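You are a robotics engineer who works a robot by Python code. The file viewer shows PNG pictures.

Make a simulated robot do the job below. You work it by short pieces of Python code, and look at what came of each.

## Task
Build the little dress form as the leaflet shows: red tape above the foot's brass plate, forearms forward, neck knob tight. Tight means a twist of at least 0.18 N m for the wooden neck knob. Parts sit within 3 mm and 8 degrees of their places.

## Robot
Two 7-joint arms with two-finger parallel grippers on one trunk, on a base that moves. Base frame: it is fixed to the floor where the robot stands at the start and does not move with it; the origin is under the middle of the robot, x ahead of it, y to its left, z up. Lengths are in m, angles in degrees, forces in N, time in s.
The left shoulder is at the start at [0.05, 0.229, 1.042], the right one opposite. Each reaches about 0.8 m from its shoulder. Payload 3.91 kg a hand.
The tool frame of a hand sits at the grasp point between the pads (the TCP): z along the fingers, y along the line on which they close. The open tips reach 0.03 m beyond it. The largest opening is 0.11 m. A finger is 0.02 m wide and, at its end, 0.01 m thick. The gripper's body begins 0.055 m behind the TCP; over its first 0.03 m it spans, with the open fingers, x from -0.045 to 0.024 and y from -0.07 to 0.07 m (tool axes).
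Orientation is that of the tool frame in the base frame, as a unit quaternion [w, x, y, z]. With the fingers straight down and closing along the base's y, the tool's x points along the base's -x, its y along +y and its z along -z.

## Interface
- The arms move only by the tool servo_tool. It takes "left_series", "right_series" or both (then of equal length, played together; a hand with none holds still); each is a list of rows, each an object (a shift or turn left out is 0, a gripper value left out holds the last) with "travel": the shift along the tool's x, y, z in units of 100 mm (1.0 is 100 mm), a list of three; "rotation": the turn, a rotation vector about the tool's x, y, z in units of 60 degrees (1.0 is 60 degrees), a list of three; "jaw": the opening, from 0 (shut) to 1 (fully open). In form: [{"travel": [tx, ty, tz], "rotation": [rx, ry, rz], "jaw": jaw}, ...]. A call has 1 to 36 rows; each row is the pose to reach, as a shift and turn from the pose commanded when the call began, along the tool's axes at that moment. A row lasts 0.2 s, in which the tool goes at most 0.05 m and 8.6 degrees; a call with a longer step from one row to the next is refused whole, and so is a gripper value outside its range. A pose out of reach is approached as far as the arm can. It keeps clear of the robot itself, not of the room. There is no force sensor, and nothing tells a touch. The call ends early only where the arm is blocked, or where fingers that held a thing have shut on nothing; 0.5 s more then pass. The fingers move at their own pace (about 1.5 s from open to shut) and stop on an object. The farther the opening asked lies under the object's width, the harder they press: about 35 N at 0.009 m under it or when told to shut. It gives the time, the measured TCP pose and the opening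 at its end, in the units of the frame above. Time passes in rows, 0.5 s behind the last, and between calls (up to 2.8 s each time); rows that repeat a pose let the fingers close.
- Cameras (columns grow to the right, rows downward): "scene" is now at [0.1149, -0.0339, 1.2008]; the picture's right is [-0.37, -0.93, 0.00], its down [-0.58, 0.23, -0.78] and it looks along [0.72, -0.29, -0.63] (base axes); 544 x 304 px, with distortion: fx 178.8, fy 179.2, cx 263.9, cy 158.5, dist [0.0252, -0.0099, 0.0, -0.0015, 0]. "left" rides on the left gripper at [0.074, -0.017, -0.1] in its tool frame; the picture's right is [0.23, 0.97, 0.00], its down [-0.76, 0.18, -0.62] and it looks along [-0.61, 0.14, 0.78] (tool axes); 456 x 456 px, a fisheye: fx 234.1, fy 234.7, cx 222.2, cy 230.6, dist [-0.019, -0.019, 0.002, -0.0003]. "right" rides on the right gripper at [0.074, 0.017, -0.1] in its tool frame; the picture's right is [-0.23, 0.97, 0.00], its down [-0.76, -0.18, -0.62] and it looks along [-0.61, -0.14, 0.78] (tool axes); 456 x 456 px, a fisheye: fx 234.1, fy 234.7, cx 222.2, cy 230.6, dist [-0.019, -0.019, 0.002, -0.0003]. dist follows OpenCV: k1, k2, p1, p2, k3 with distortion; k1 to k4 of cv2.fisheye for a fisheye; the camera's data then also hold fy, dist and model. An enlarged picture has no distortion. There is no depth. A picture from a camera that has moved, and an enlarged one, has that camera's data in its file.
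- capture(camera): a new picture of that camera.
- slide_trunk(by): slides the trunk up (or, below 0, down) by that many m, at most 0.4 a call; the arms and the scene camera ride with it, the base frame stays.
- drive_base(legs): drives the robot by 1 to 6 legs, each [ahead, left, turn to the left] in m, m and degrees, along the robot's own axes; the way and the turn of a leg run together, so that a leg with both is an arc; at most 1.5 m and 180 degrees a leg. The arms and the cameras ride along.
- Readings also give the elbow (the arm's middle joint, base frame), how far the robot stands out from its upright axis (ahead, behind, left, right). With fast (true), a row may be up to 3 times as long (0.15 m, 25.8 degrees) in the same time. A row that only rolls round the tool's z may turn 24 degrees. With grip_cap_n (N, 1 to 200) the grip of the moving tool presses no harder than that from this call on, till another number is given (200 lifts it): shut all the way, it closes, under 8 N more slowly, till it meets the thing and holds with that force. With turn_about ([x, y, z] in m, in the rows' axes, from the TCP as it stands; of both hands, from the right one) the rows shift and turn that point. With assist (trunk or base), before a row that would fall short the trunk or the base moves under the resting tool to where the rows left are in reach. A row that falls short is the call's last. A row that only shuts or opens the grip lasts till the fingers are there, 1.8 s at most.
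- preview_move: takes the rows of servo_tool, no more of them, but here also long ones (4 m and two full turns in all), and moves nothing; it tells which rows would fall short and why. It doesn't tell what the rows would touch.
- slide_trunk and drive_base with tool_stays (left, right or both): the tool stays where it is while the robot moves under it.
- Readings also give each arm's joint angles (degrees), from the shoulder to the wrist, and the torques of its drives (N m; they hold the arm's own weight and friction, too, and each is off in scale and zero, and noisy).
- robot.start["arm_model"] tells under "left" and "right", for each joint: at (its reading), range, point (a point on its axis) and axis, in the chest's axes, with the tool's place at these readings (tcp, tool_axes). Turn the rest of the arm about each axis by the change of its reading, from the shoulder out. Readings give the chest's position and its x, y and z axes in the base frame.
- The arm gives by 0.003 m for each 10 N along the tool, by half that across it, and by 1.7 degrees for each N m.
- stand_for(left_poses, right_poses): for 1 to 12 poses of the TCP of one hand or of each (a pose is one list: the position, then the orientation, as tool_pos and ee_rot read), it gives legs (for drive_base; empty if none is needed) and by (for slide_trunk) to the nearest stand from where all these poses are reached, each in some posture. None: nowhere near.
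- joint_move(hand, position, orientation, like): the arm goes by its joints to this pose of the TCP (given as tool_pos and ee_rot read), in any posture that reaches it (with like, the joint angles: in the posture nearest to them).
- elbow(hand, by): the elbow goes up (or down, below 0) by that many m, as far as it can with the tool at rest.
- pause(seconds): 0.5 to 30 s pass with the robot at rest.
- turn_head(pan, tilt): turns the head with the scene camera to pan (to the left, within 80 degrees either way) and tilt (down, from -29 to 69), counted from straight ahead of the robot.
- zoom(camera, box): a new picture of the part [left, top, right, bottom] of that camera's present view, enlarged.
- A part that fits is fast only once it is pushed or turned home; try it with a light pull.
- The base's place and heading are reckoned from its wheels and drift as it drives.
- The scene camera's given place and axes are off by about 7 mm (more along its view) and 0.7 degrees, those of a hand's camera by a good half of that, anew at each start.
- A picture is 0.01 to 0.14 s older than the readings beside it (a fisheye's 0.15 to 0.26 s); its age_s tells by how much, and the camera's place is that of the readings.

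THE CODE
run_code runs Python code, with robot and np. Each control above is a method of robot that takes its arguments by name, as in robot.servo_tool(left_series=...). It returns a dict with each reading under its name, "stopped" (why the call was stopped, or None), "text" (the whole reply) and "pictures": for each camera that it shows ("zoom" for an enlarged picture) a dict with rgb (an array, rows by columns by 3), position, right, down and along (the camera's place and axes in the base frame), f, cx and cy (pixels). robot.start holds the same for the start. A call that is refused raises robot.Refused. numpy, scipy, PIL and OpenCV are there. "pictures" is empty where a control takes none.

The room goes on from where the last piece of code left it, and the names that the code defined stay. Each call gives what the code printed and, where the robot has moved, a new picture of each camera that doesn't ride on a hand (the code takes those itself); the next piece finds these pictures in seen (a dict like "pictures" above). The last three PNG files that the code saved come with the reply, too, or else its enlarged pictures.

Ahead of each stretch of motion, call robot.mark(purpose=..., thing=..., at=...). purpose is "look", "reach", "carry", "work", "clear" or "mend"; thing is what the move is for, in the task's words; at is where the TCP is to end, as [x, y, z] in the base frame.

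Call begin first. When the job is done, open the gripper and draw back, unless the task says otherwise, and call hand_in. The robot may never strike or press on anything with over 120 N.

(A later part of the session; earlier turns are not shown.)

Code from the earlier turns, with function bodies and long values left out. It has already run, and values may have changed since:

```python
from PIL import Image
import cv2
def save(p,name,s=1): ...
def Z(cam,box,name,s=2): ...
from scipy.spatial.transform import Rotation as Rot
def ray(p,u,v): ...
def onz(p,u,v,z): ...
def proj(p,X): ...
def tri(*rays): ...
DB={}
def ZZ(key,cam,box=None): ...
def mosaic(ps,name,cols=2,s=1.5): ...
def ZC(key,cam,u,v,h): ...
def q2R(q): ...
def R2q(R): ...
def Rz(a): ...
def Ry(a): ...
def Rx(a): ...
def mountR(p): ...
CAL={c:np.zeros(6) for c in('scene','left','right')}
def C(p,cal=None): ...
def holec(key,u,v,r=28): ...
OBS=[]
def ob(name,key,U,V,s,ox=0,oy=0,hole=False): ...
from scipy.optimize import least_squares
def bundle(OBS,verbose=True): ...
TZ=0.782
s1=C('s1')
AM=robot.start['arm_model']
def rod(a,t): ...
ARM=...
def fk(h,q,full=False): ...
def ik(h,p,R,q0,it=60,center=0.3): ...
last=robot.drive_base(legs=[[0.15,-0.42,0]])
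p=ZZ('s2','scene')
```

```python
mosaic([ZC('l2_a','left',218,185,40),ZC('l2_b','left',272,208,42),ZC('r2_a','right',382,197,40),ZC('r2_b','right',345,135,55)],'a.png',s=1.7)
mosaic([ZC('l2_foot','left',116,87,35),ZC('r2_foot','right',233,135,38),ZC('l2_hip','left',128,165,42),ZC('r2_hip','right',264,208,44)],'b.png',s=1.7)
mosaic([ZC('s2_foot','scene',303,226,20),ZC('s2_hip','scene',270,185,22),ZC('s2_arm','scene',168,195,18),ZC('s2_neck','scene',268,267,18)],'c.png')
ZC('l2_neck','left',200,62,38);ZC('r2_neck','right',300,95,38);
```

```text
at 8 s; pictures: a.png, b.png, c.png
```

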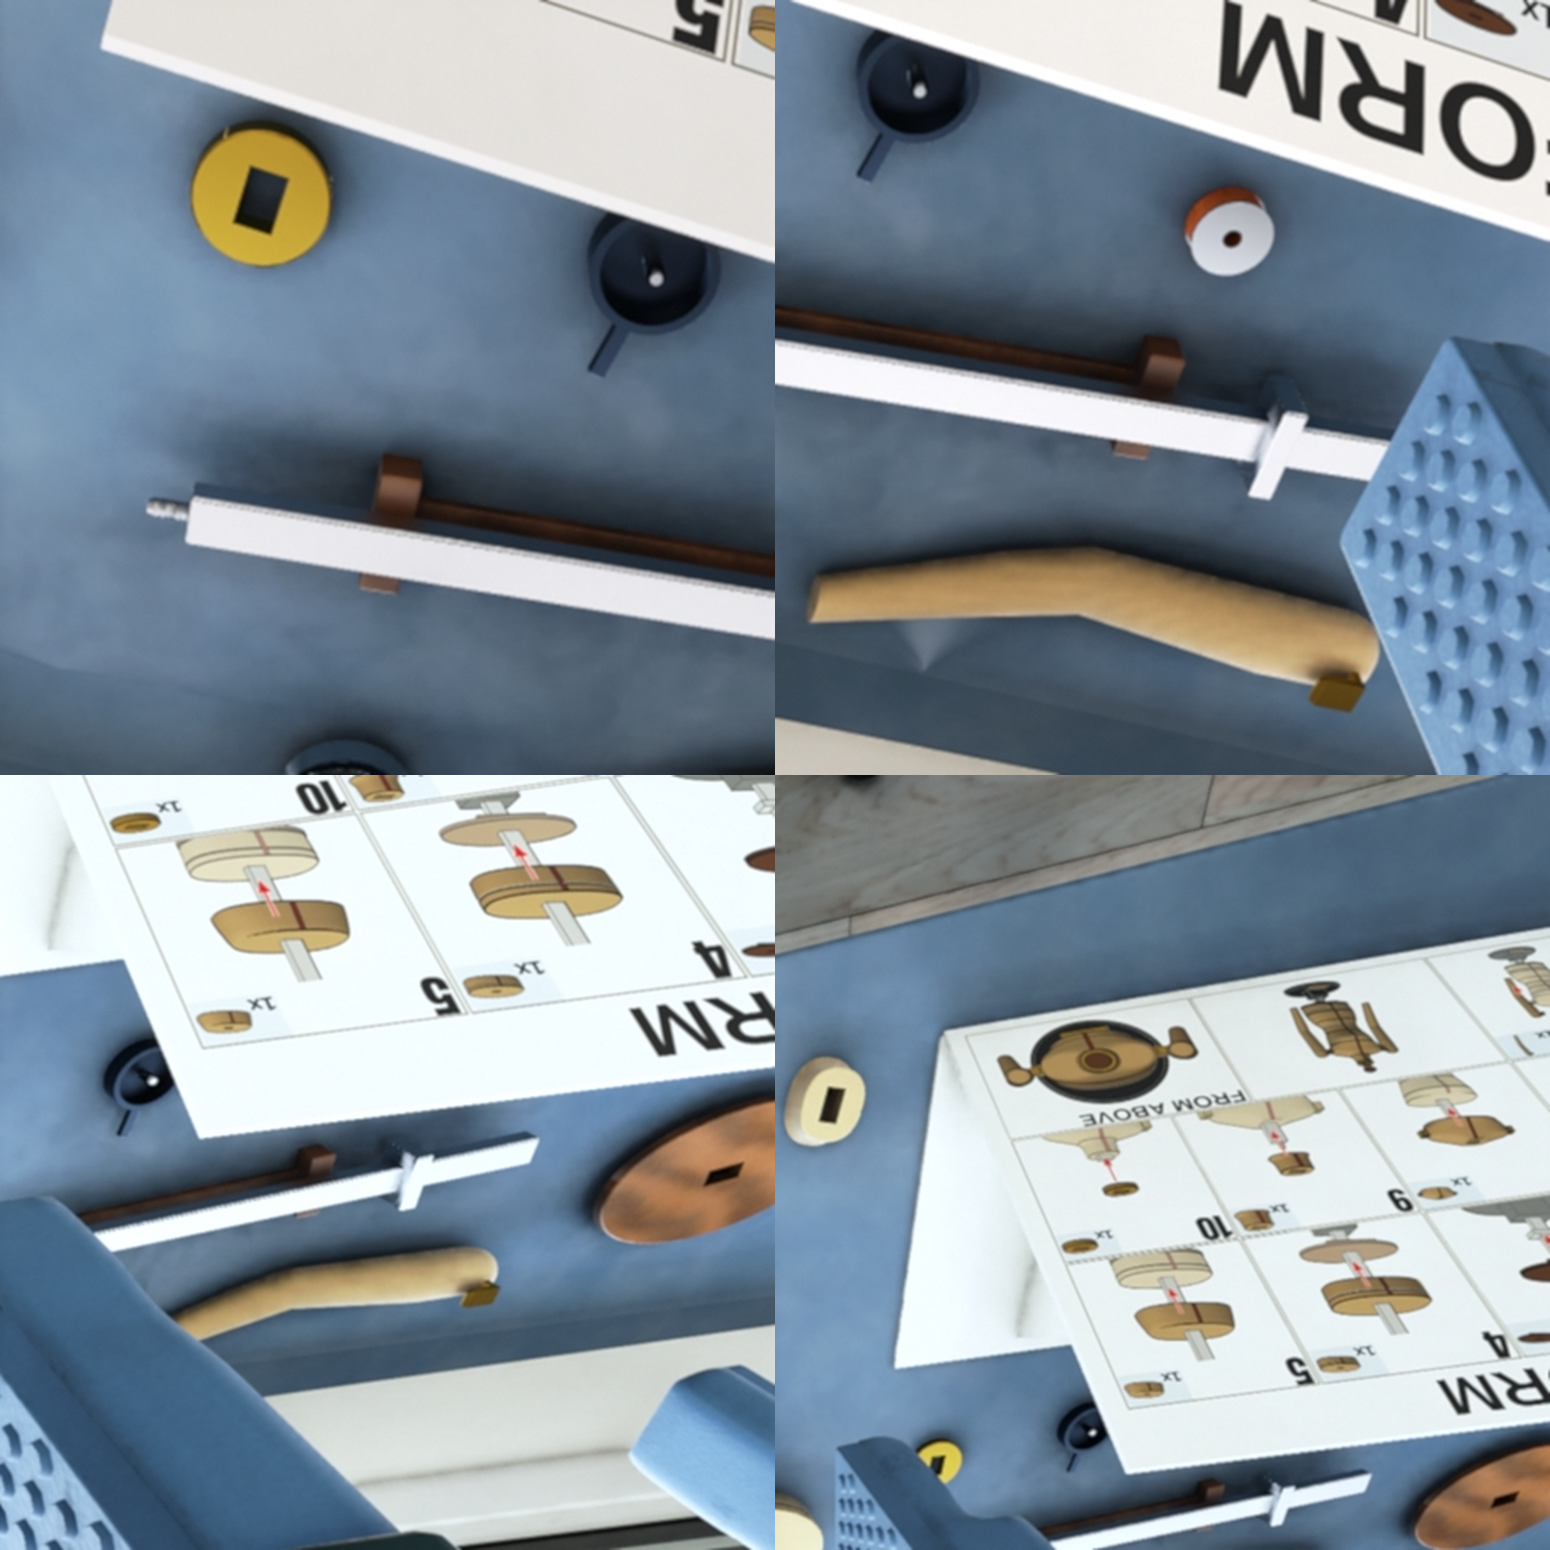

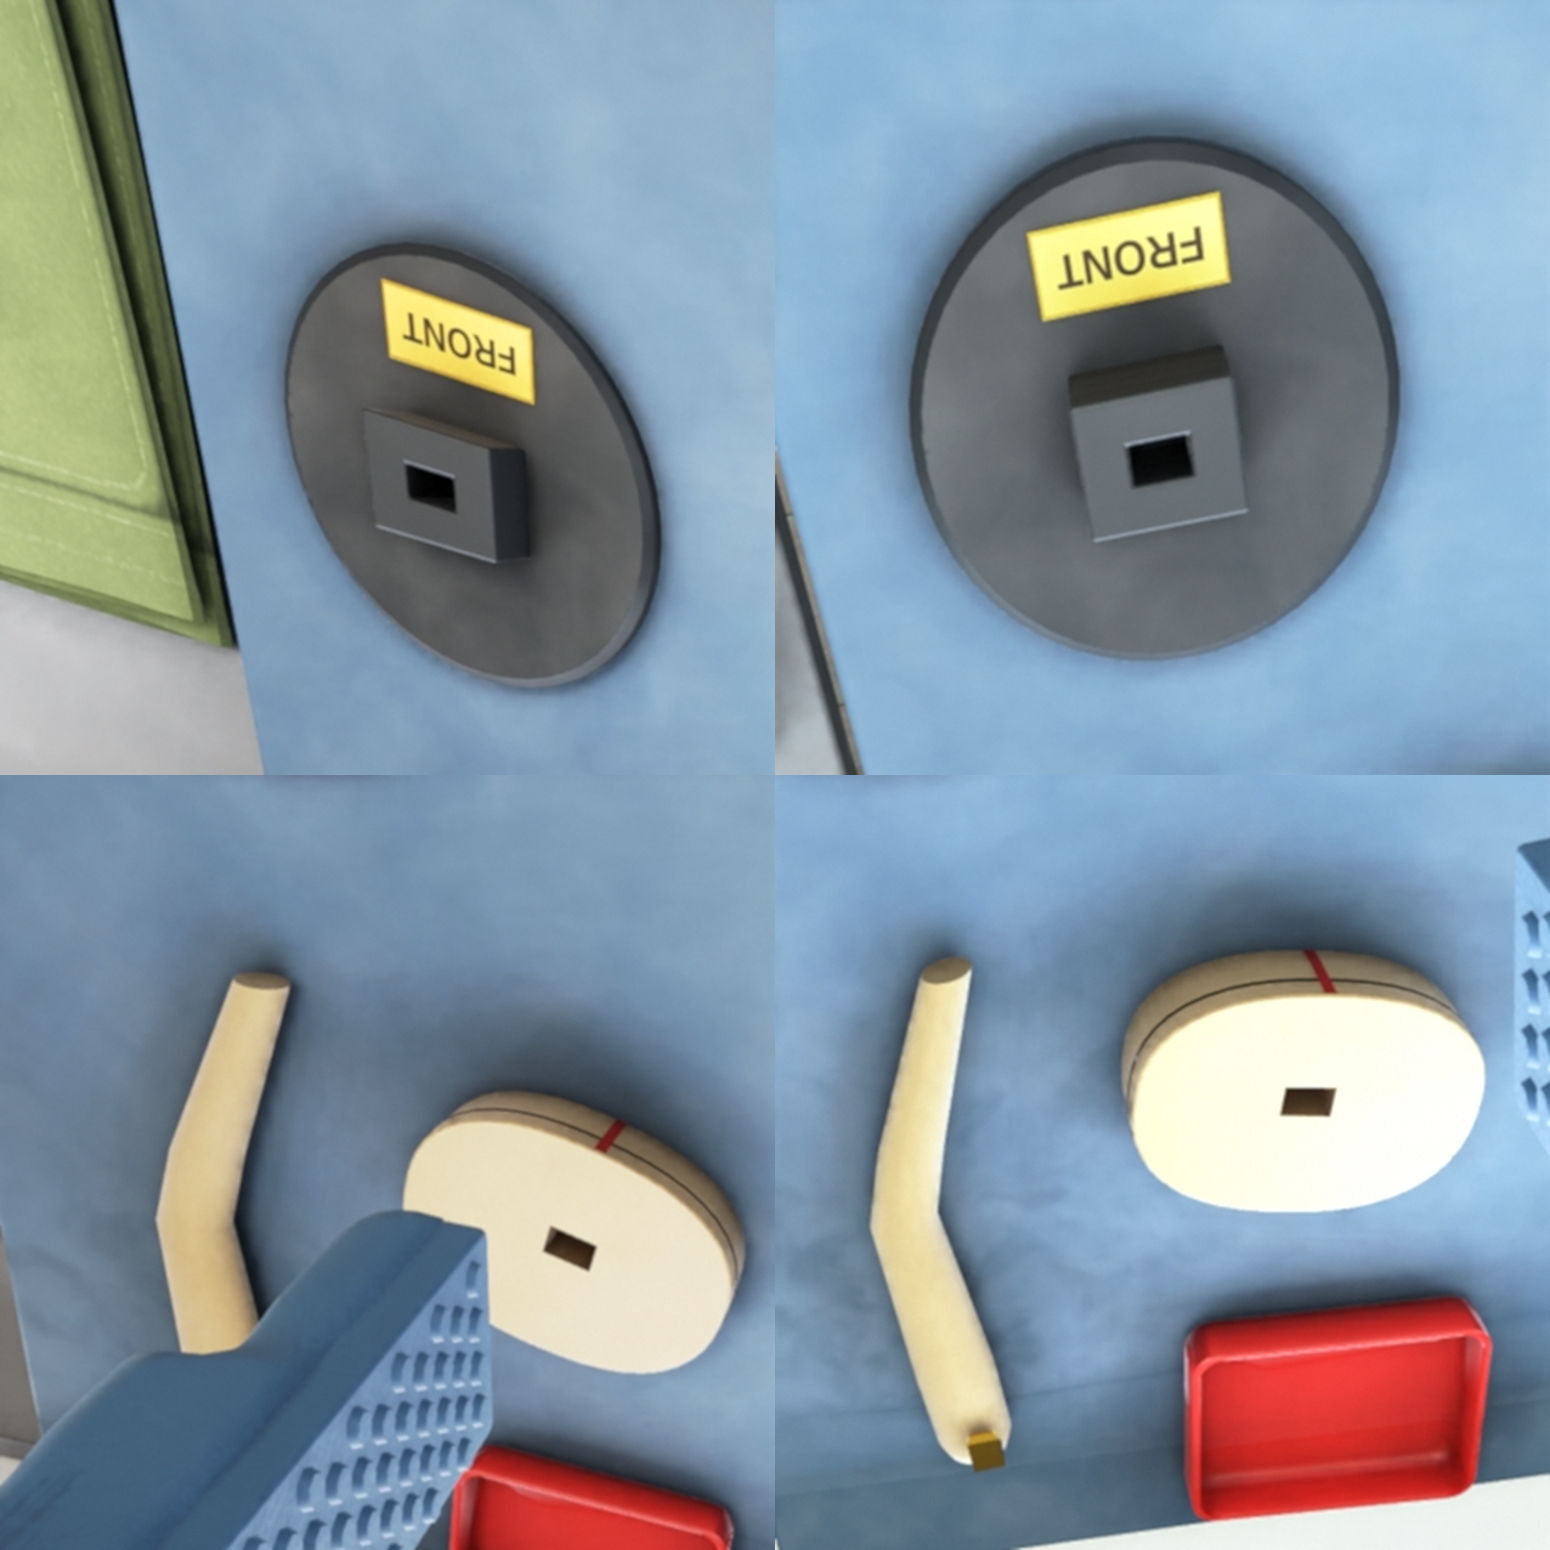

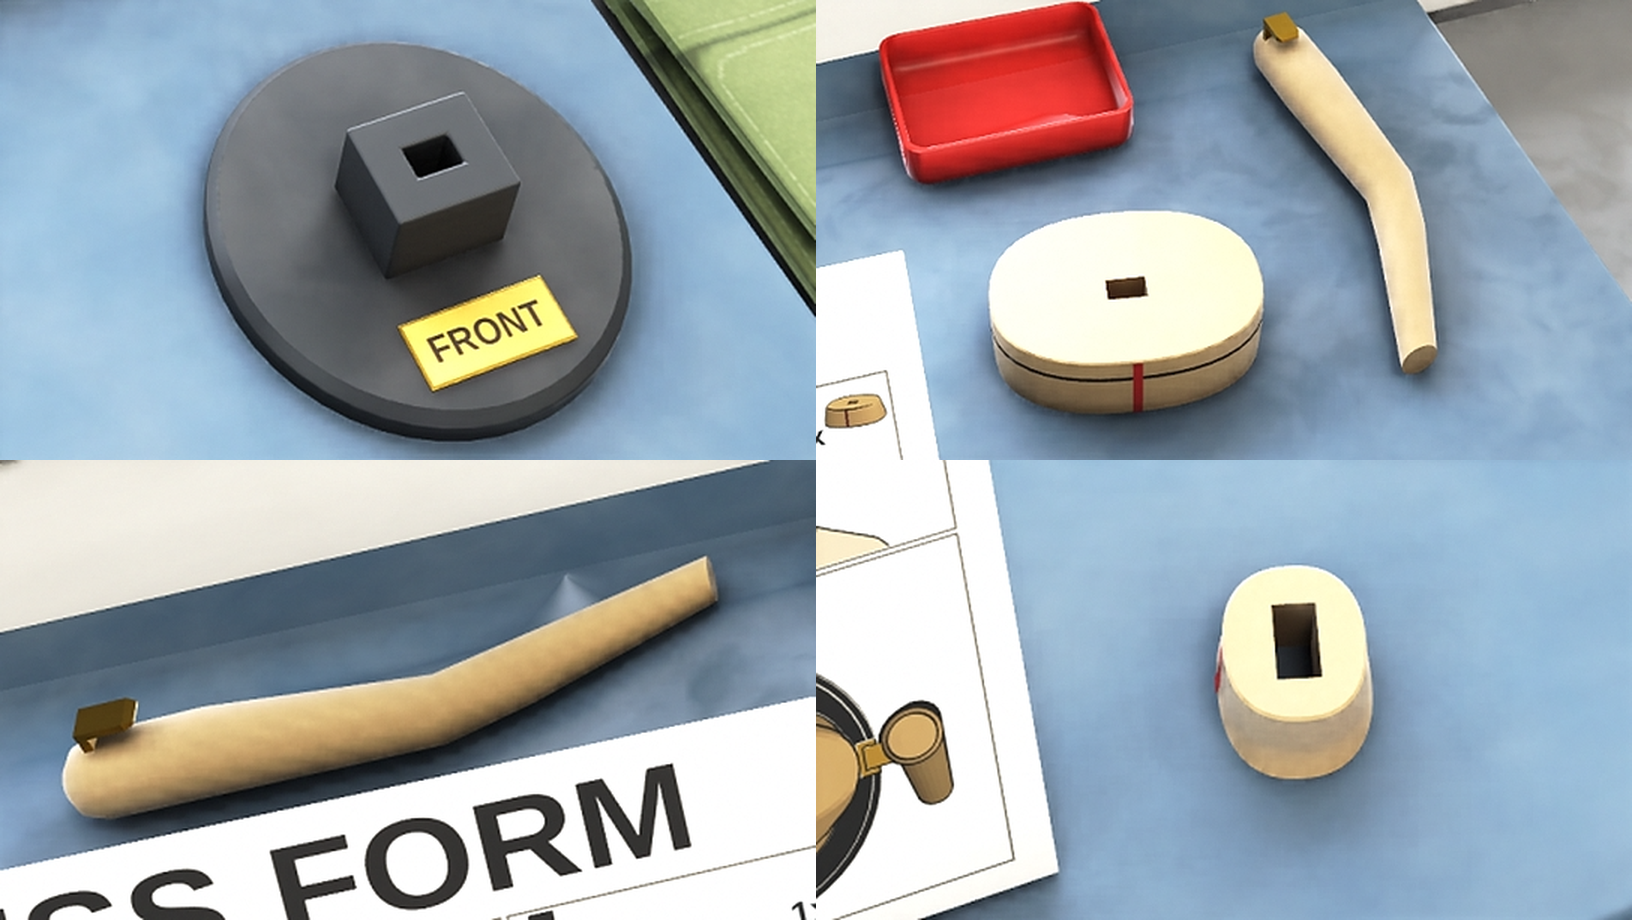

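```python
for n,a,b,c in (('F1',(535,405),(1231,283),(397,326)),('F2',(389,357),(1042,322),(541,275)),('F3',(380,277),(1026,233),(579,337)),('F4',(533,328),(1220,190),(433,393))):
    ob(n,'l2_foot',*a,1.7); ob(n,'r2_foot',*b,1.7,775,0); ob(n,'s2_foot',*c,1.5)
ob('socket','l2_foot',430.5,486,1.7); ob('socket','r2_foot',1161,460,1.7,775); ob('socket','s2_foot',434,157,1.5)
ob('hip','l2_hip',570,1249,1.7,0,775,1); ob('hip','r2_hip',1308,1101,1.7,775,775,1); ob('hip','s2_hip',1126,287,1.5,816,0,1); ob('hip','r1_a',496,1132,1.7,0,775,1)
ob('neck','s2_neck',1297,641,1.5,816,460,2); ob('neck','r2_b',831,1104,1.7,775,775)
ob('plate','r2_a',723,1175,1.7,0,775); ob('LTR','l2_a',102,46,1.7); ob('LTR','r2_a',200,1137,1.7,0,775); ob('LTR','s2_hip',903,251,1.5,816)
ob('pin','l2_a',656,278,1.7); ob('pin','r2_a',152,1080,1.7,0,775)
ob('cap','l2_a',261,200,1.7); ob('cap','r2_b',937,1465,1.7,775,775)
ob('hookA','l2_b',1335,695,1.7,775); ob('hookA','r2_a',480,1296,1.7,0,775); ob('hookA','s2_arm',102,717,1.5,0,460); ob('hookA','l1_a',588,487,1.7)
ob('hookB','r2_hip',986,1455,1.7,775,775); ob('hookB','s2_hip',1280,24,1.5,816); ob('hookB','r1_a',341,1362,1.7,0,775)
ob('collar','l2_b',1278,455,1.7,775); ob('collar','r2_a',415,1183,1.7,0,775)
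STANDS=[0.0,5.0]   # start times of the base's stands
def stand_of(p): return int(np.searchsorted(STANDS,p['st']['t'],side='right')-1)
SO={0:np.zeros(3)}; NOISE={}
def toW(X,s,SOx=None):
    e=(SOx or SO).get(s,np.zeros(3)); return rod([0,0,1],e[2])@np.array(X)+[e[0],e[1],0]
def toB(X,s=None):
    s=len(STANDS)-1 if s is None else s
    while s not in SO: s-=1
    e=SO[s]; return rod([0,0,1],-e[2])@(np.array(X)-[e[0],e[1],0])
def bundle(OBS,verbose=True):
    names=sorted({o[0] for o in OBS}); names=[n for n in names if sum(o[0]==n for o in OBS)>1]; OBS=[o for o in OBS if o[0] in names]
    cams=['scene','left','right']
    rr=[ray(DB[k],u,v) for n,k,u,v in OBS]; O=np.array([r[0] for r in rr]); D=np.array([r[1] for r in rr])
    M=np.array([mountR(DB[o[1]]) for o in OBS]); ci=np.array([cams.index(DB[o[1]]['cam']) for o in OBS]); ni=np.array([names.index(o[0]) for o in OBS])
    sl=sorted({stand_of(DB[o[1]]) for o in OBS}); si=np.array([sl.index(stand_of(DB[o[1]])) for o in OBS])
    shots=sorted({(DB[o[1]]['cam'],DB[o[1]]['st']['t']) for o in OBS}); ti=np.array([shots.index((DB[o[1]]['cam'],DB[o[1]]['st']['t'])) for o in OBS])
    X0=np.array([tri(*[rr[i] for i in np.where(ni==j)[0]])[0] for j in range(len(names))])
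    sig=np.concatenate([[.007,.004,.004,.007,.007,.007],[.0025]*3+[.004]*3,[.0025]*3+[.004]*3]+[[1e-6]*3 if s==sl[0] else [.05,.05,.05] for s in sl]+[[.0001]*3+[.0003]*3 if c=='scene' else [.0006]*3+[.001]*3 for c,t in shots])
    n0=len(sig)
    def res(x):
        y=x[:n0]*sig; cal=y[:18].reshape(3,6); so=y[18:18+3*len(sl)].reshape(-1,3); nz=y[18+3*len(sl):].reshape(-1,6); X=X0+x[n0:].reshape(-1,3)*0.001
        e=cal[ci]+nz[ti]
        o=O+np.einsum('nij,nj->ni',M,e[:,:3]); d=Rot.from_rotvec(np.einsum('nij,nj->ni',M,e[:,3:])).apply(D)
        Rs=Rot.from_rotvec(so[si][:,2:3]*[0,0,1]); o=Rs.apply(o)+so[si]*[1,1,0]; d=Rs.apply(d)
        w=X[ni]-o
        return np.concatenate([(np.cross(w,d)/np.hypot(0.0001,0.0004*np.linalg.norm(w,axis=1))[:,None]).ravel(),x[:n0]])
    s=least_squares(res,np.zeros(n0+X0.size),loss='soft_l1',f_scale=2.0)
    y=s.x[:n0]*sig; sd=np.sqrt(np.diag(np.linalg.inv(s.jac.T@s.jac+1e-9*np.eye(len(s.x)))))[:n0]*sig
    for i,c in enumerate(cams): CAL[c]=y[6*i:6*i+6]
    for i,k in enumerate(sl): SO[k]=y[18+3*i:21+3*i]
    for i,k in enumerate(shots): NOISE[k]=y[18+3*len(sl):].reshape(-1,6)[i]
    P=dict(zip(names,X0+s.x[n0:].reshape(-1,3)*0.001))
    if verbose:
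        for i,c in enumerate(cams): print(c,CAL[c],sd[6*i:6*i+6])
        e=np.linalg.norm(s.fun[:-n0].reshape(-1,3),axis=1); print('rms',e.mean(),[(o[:2],round(float(q),1)) for o,q in zip(OBS,e) if q>2.5]); print('stand',sl[-1],SO[sl[-1]])
    return P
P=bundle(OBS)
for n in P: print(n,P[n],toB(P[n]))
def U(key,U_,V_,z,s=1.7,ox=0,oy=0): return onz(C(key),(U_-ox+.5)/s-.5,(V_-oy+.5)/s-.5,z)
```

```text
scene [-0.0092 -0.0034  0.0007 -0.0053  0.0019 -0.0065] [0.002  0.0019 0.0019 0.002  0.0013 0.0023]
left [ 0.0002 -0.001  -0.0025 -0.0051 -0.0017  0.0021] [0.0018 0.0018 0.0021 0.0014 0.0017 0.0028]
right [-0.0012  0.002   0.0039 -0.0043  0.0007 -0.0016] [0.0018 0.0018 0.0021 0.0014 0.0017 0.0028]
rms 0.7315558386958219 [(('F2', 's0_foot'), 3.5), (('neck', 'r2_b'), 2.6)]
stand 1 [ 0.0054 -0.0051  0.0015]
F1 [ 0.5178 -0.7104  0.8009] [ 0.5114 -0.7061  0.8009]
F2 [ 0.5159 -0.7626  0.8007] [ 0.5095 -0.7583  0.8007]
F3 [ 0.4939 -0.7619  0.8001] [ 0.4875 -0.7575  0.8001]
F4 [ 0.4955 -0.7093  0.8008] [ 0.489  -0.705   0.8008]
LBL [ 0.4817 -0.0843  0.7935] [ 0.4762 -0.0799  0.7935]
LTL [ 0.6323 -0.097   1.0519] [ 0.6268 -0.0928  1.0519]
LTR [ 0.5966 -0.5163  1.0519] [ 0.5905 -0.5121  1.0519]
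TBR [ 0.964  -0.8649  0.7833] [ 0.9573 -0.8612  0.7833]
bolt [0.5647 0.0761 0.7934] [0.5594 0.0804 0.7934]
bust [0.7265 0.0136 0.8343] [0.7211 0.0176 0.8343]
cap [ 0.7192 -0.4865  0.7966] [ 0.7131 -0.4824  0.7966]
collar [ 0.8051 -0.2285  0.8151] [ 0.7994 -0.2246  0.8151]
hip [ 0.7491 -0.6371  0.8216] [ 0.7428 -0.6331  0.8216]
hookA [ 0.8924 -0.1707  0.8227] [ 0.8868 -0.1669  0.8227]
hookB [ 0.8763 -0.7659  0.8235] [ 0.8699 -0.7621  0.8235]
neck [ 0.464  -0.5718  0.813 ] [ 0.4577 -0.5673  0.813 ]
pin [ 0.7144 -0.3778  0.8024] [ 0.7085 -0.3737  0.8024]
plate [ 0.8516 -0.0424  0.7997] [ 0.8461 -0.0385  0.7997]
shoulder [0.7063 0.253  0.8338] [0.7013 0.257  0.8338]
socket [ 0.5493 -0.7375  0.8338] [ 0.5429 -0.7332  0.8338]
uhip [0.8529 0.192  0.8214] [0.8478 0.1959 0.8214]
waist [0.5179 0.0149 0.8341] [0.5125 0.0192 0.8341]
at 8 s; pictures: none, as the robot has not moved
```

```python
from PIL import ImageDraw
def ortho(key,c,half=0.08,n=640,e1=(0,-1,0),e2=(1,0,0),grid=0.01,marks=()):
    # picture right = e1, picture up = e2
    p=C(key); g=(np.arange(n)+.5-n/2)/n*2*half; e1=np.array(e1,float);e2=np.array(e2,float)
    X=np.array(c)+g[None,:,None]*e1-g[:,None,None]*e2
    uv=proj(p,X.reshape(-1,3)).reshape(n,n,2).astype(np.float32)
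    im=Image.fromarray(cv2.remap(p['rgb'],uv[...,0],uv[...,1],cv2.INTER_CUBIC)); d=ImageDraw.Draw(im,'RGBA')
    k=int(half/grid)
    for i in range(-k,k+1):
        t=n/2+i*grid/half*n/2; col=(0,255,0,150) if i==0 else (255,0,255,60)
        d.line([t,0,t,n],fill=col); d.line([0,t,n,t],fill=col); d.text((t+1,0),'%g'%(round(i*grid*1000,1)),fill=(255,0,0,255)); d.text((0,t),'%g'%(round(-i*grid*1000,1)),fill=(255,0,0,255))
    d.text((n-90,n-14),key if isinstance(key,str) else '',fill=(255,0,0,255))
    return {'rgb':np.array(im)}
mosaic([ortho('l1_c',P['plate'],n=540),ortho('l1_c',P['bust'],n=540),ortho('l1_d',P['uhip'],n=540),ortho('l1_e',P['waist'],n=540),ortho('s1_shoulder',P['shoulder'],0.09,n=540),ortho('r2_hip',toB(P['hip']),n=540),
ortho('s2_neck',toB(P['neck']),0.03,540,grid=0.005),ortho('l2_a',toB(P['cap']),0.03,540,grid=0.005),ortho('r2_foot',toB(P['socket']),0.03,540,grid=0.005)],'a.png',3,1)
mosaic([ortho('l2_a',[0.8,-0.48,0.81],0.07,800),ortho('l2_b',[0.8,-0.23,0.81],0.07,800),ortho('r2_a',[0.8,-0.2,0.81],0.07,800),ortho('s1_uhip',P['uhip']*[1,1,0]+[0,0,0.784],0.08,800)],'b.png',2,1)
```

```text
at 8 s; pictures: a.png, b.png
```

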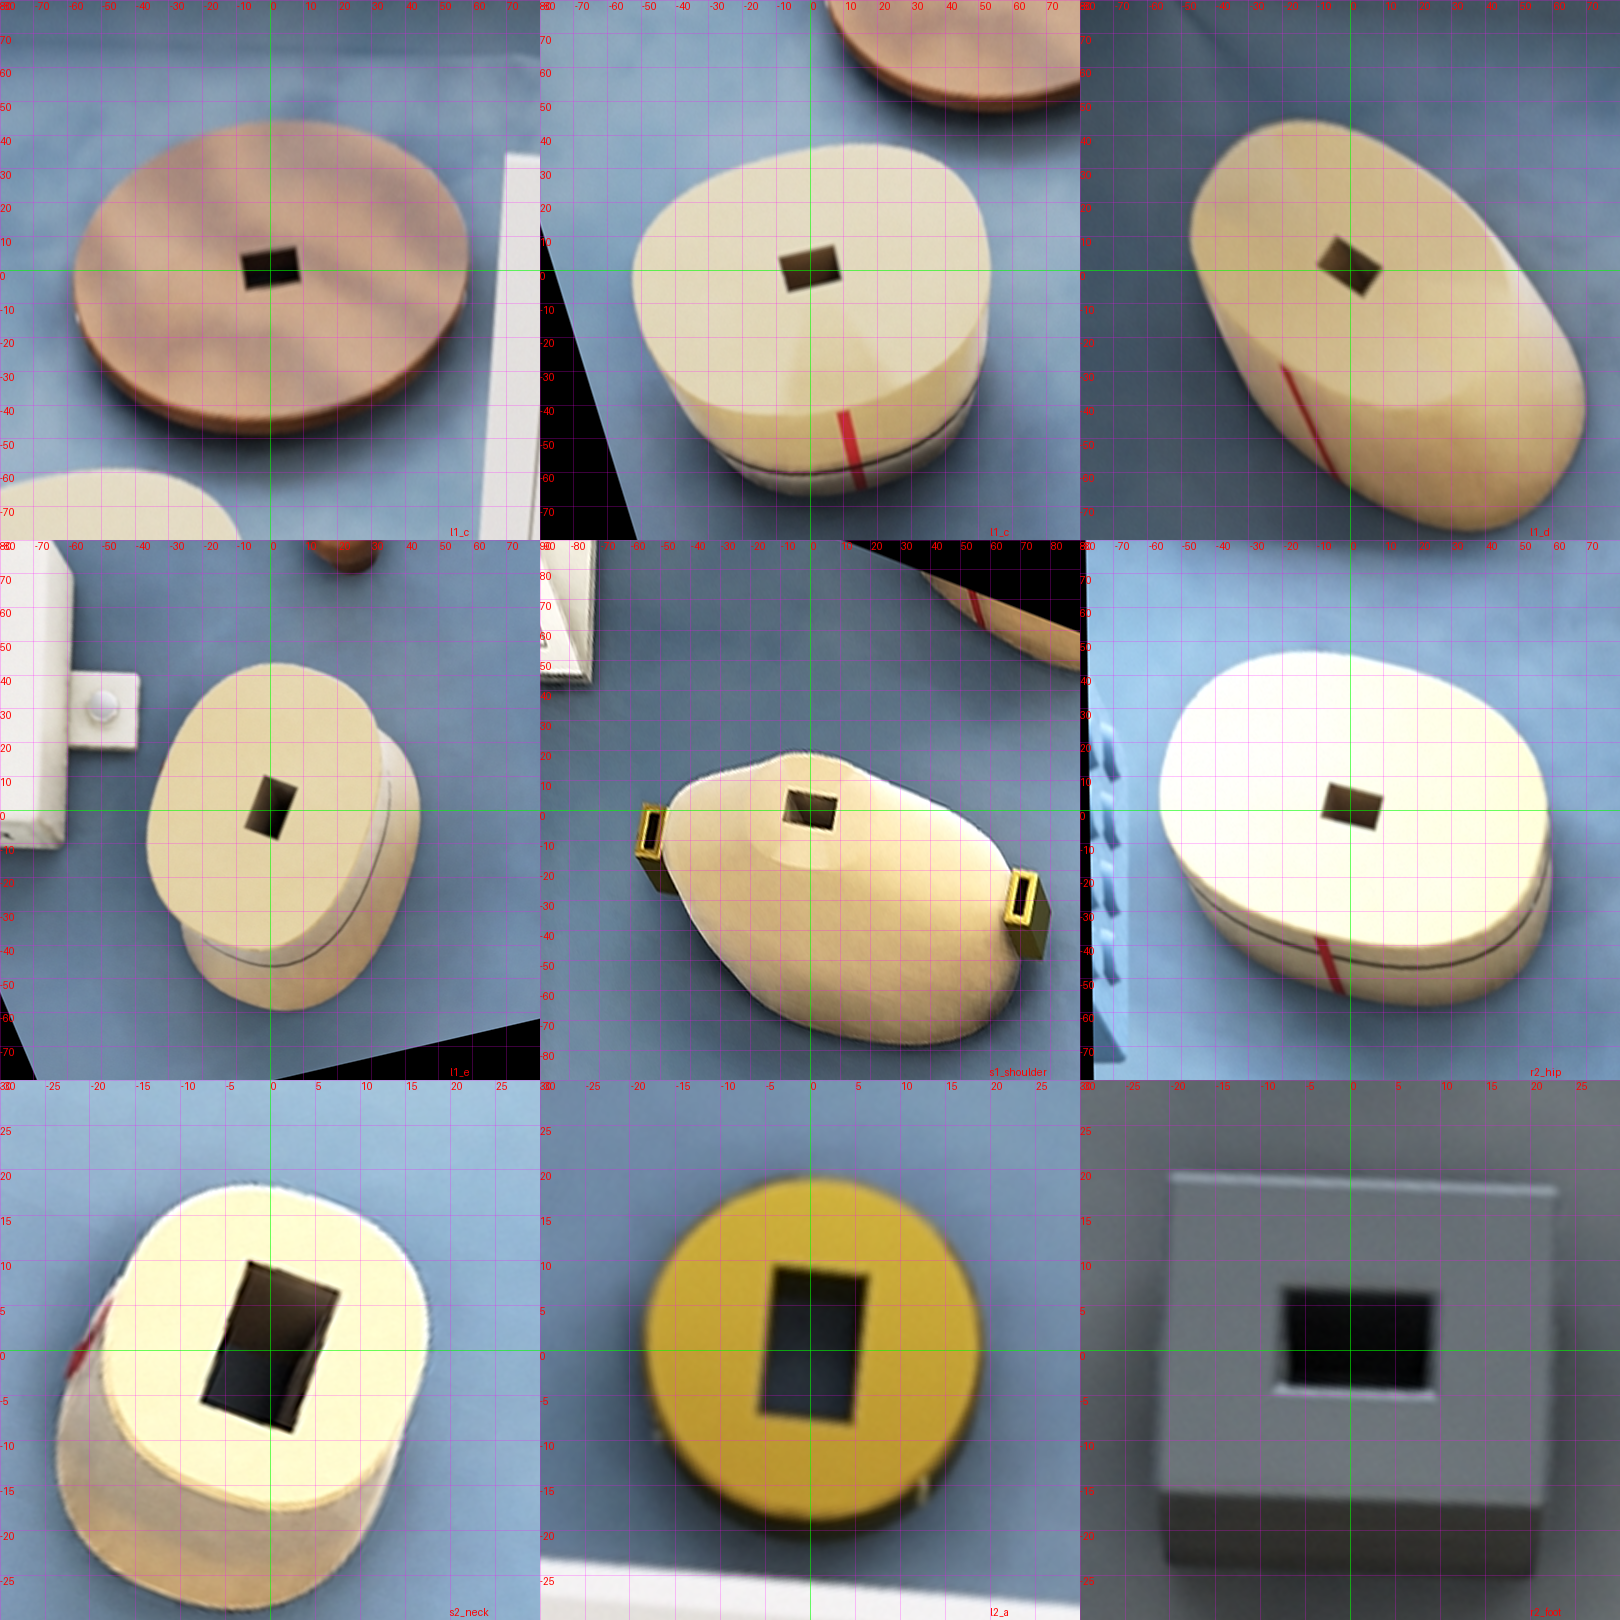

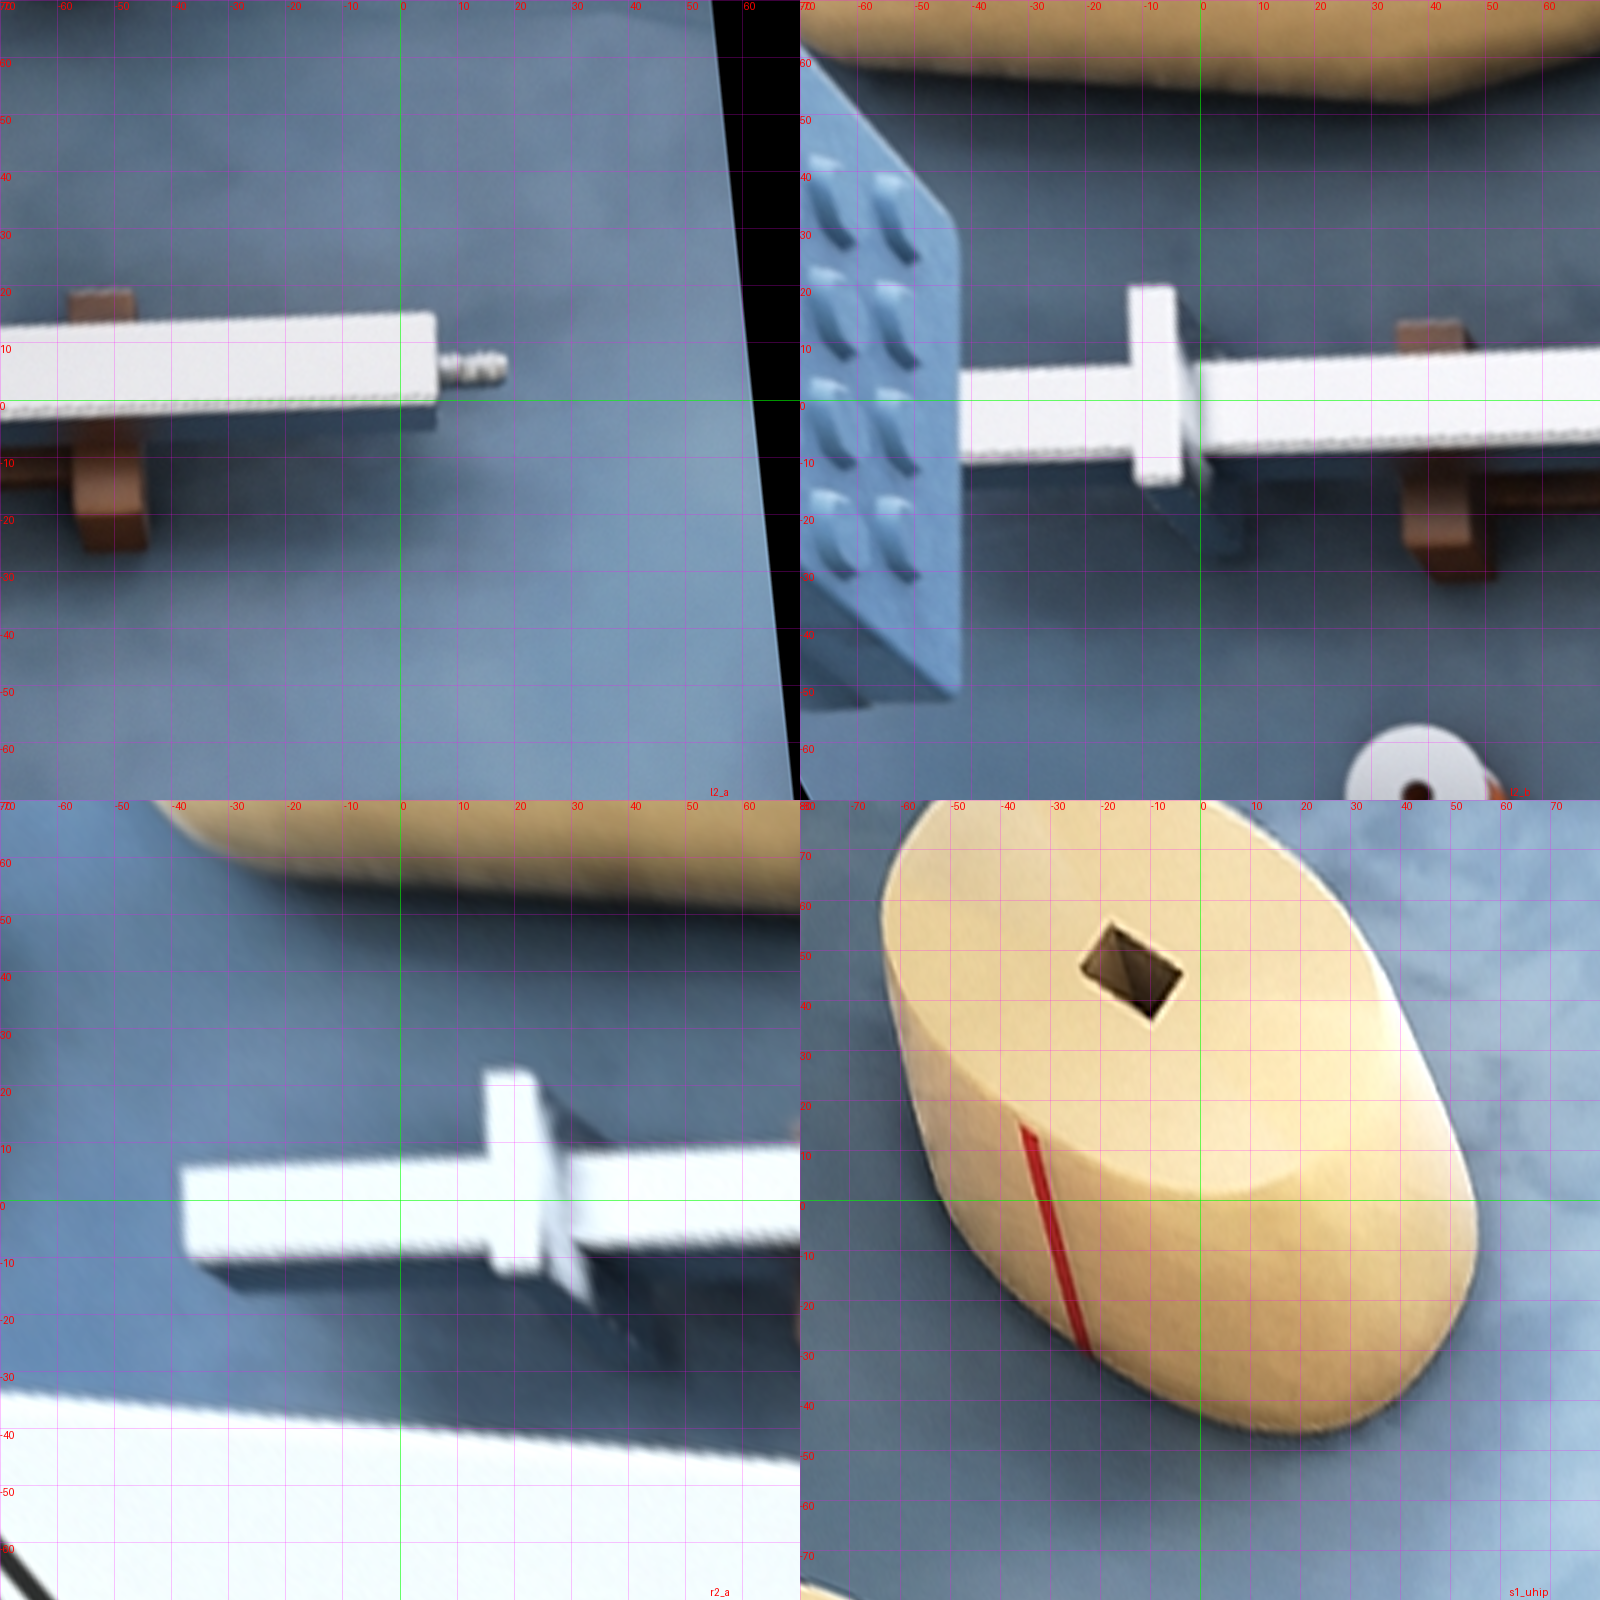

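```python
def pose(h): return np.array(last[h+'_tool_pos']),q2R(last[h+'_ee_rot'])
def overlay(key,segs=(),pts=(),s=2,col=(255,0,0)):
    p=C(key); im=Image.fromarray(p['rgb']); im=im.resize((int(im.width*s),int(im.height*s)),Image.LANCZOS); d=ImageDraw.Draw(im)
    for a,b in segs:
        uv=(proj(p,np.linspace(a,b,8))+.5)*s-.5; d.line([tuple(x) for x in uv],fill=col)
    for X in pts:
        u,v=(proj(p,X)[0]+.5)*s-.5; d.line([u-5,v,u+5,v],fill=(0,255,0)); d.line([u,v-5,u,v+5],fill=(0,255,0))
    return {'rgb':np.array(im)}
import itertools
def boxsegs(p,R,lo,hi):
    c=[np.array(k) for k in itertools.product(*zip(lo,hi))]
    return [(p+R@a,p+R@b) for a,b in itertools.combinations(c,2) if (a!=b).sum()==1]
CAMT={'left':(np.array([.074,-.017,-.1]),np.array([[.228,.974,0],[-.762,.178,-.623],[-.6065,.142,.782]]).T),'right':(np.array([.074,.017,-.1]),np.array([[-.228,.974,0],[-.762,-.178,-.623],[-.6065,-.142,.782]]).T)}
out=[]
for h,box in(('left',[150,0,270,110]),('right',[335,0,500,110])):
    ZZ('g_'+h,'scene',box); p,R=pose(h); cp,cR=CAMT[h]
    sg=boxsegs(p,R,[-.045,-.07,-.085],[.024,.07,-.055])+boxsegs(p+R@cp,R@cR,[-.015,-.015,-.035],[.015,.015,-.005])+boxsegs(p,R,[-.01,.055,-.055],[.01,.065,.03])+boxsegs(p,R,[-.01,-.065,-.055],[.01,-.055,.03])
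    out.append(overlay('g_'+h,sg,[p+R@cp,p+R@[0,0,-.19],p+R@[0,0,-.135]],s=2.8))
mosaic(out,'a.png',1,1)
r=robot.preview_move(right_series=[{'travel':[-1.5,0,0.5]}]); print(r)
```

```text
{'stopped': None, 'text': 'every row is in reach', 'every row is in reach': '', 'pictures': {}}
at 8 s; pictures: scene, a.png
```

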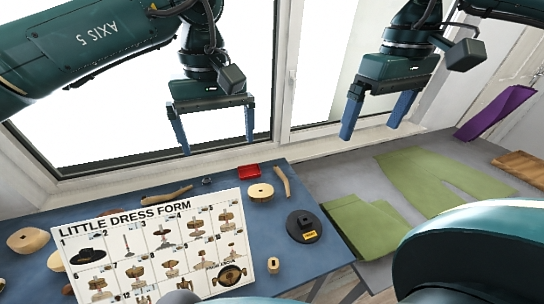

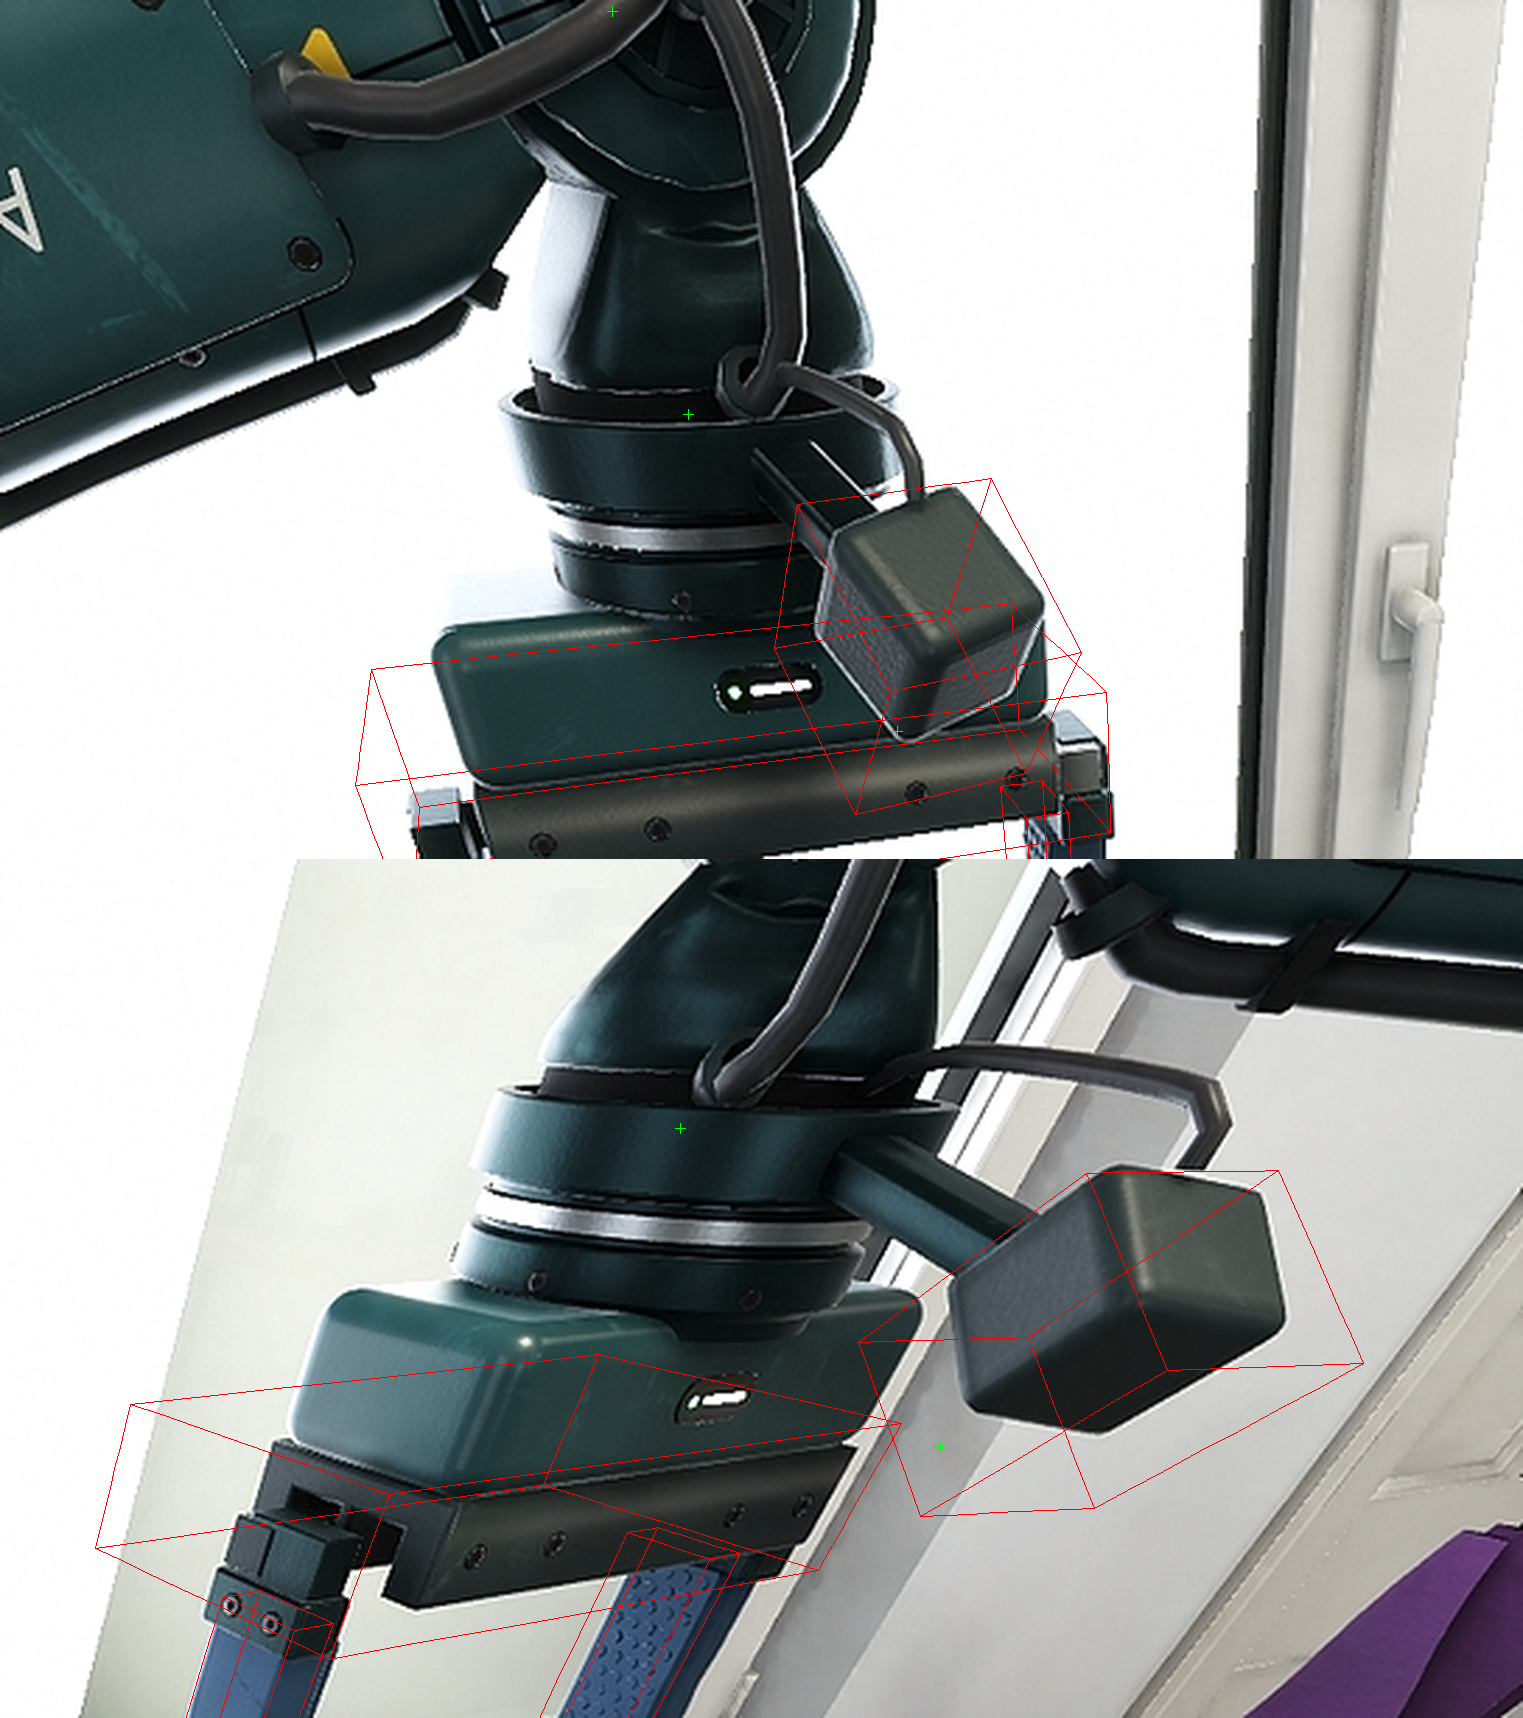

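```python
def ZP(key,cam,X,h):
    base=robot.capture(camera=cam)['pictures'][cam]; u,v=proj(base,X)[0]; return ZC(key,cam,u,v,h)
out=[]
for h in('left','right'):
    p,R=pose(h)
    for sg in(-1,1):
        k='tip_%s%d'%(h,sg); ZP(k,h,p+R@[0,sg*.055,.025],38)
        out.append(overlay(k,pts=[p+R@[a,sg*.055,.03] for a in(-.01,.01)],s=1.7))
mosaic(out,'a.png',2,1); out=[]
for h in('left','right'):
    p,R=pose(h)
    for sg in(-1,1):
        k='stip_%s%d'%(h,sg); ZP(k,'scene',p+R@[0,sg*.055,.025],20)
        out.append(overlay(k,pts=[p+R@[a,sg*b,.03] for a in(-.01,.01) for b in (.055,.065)],s=1.5))
mosaic(out,'b.png',2,1)
```

```text
at 8 s; pictures: a.png, b.png
```

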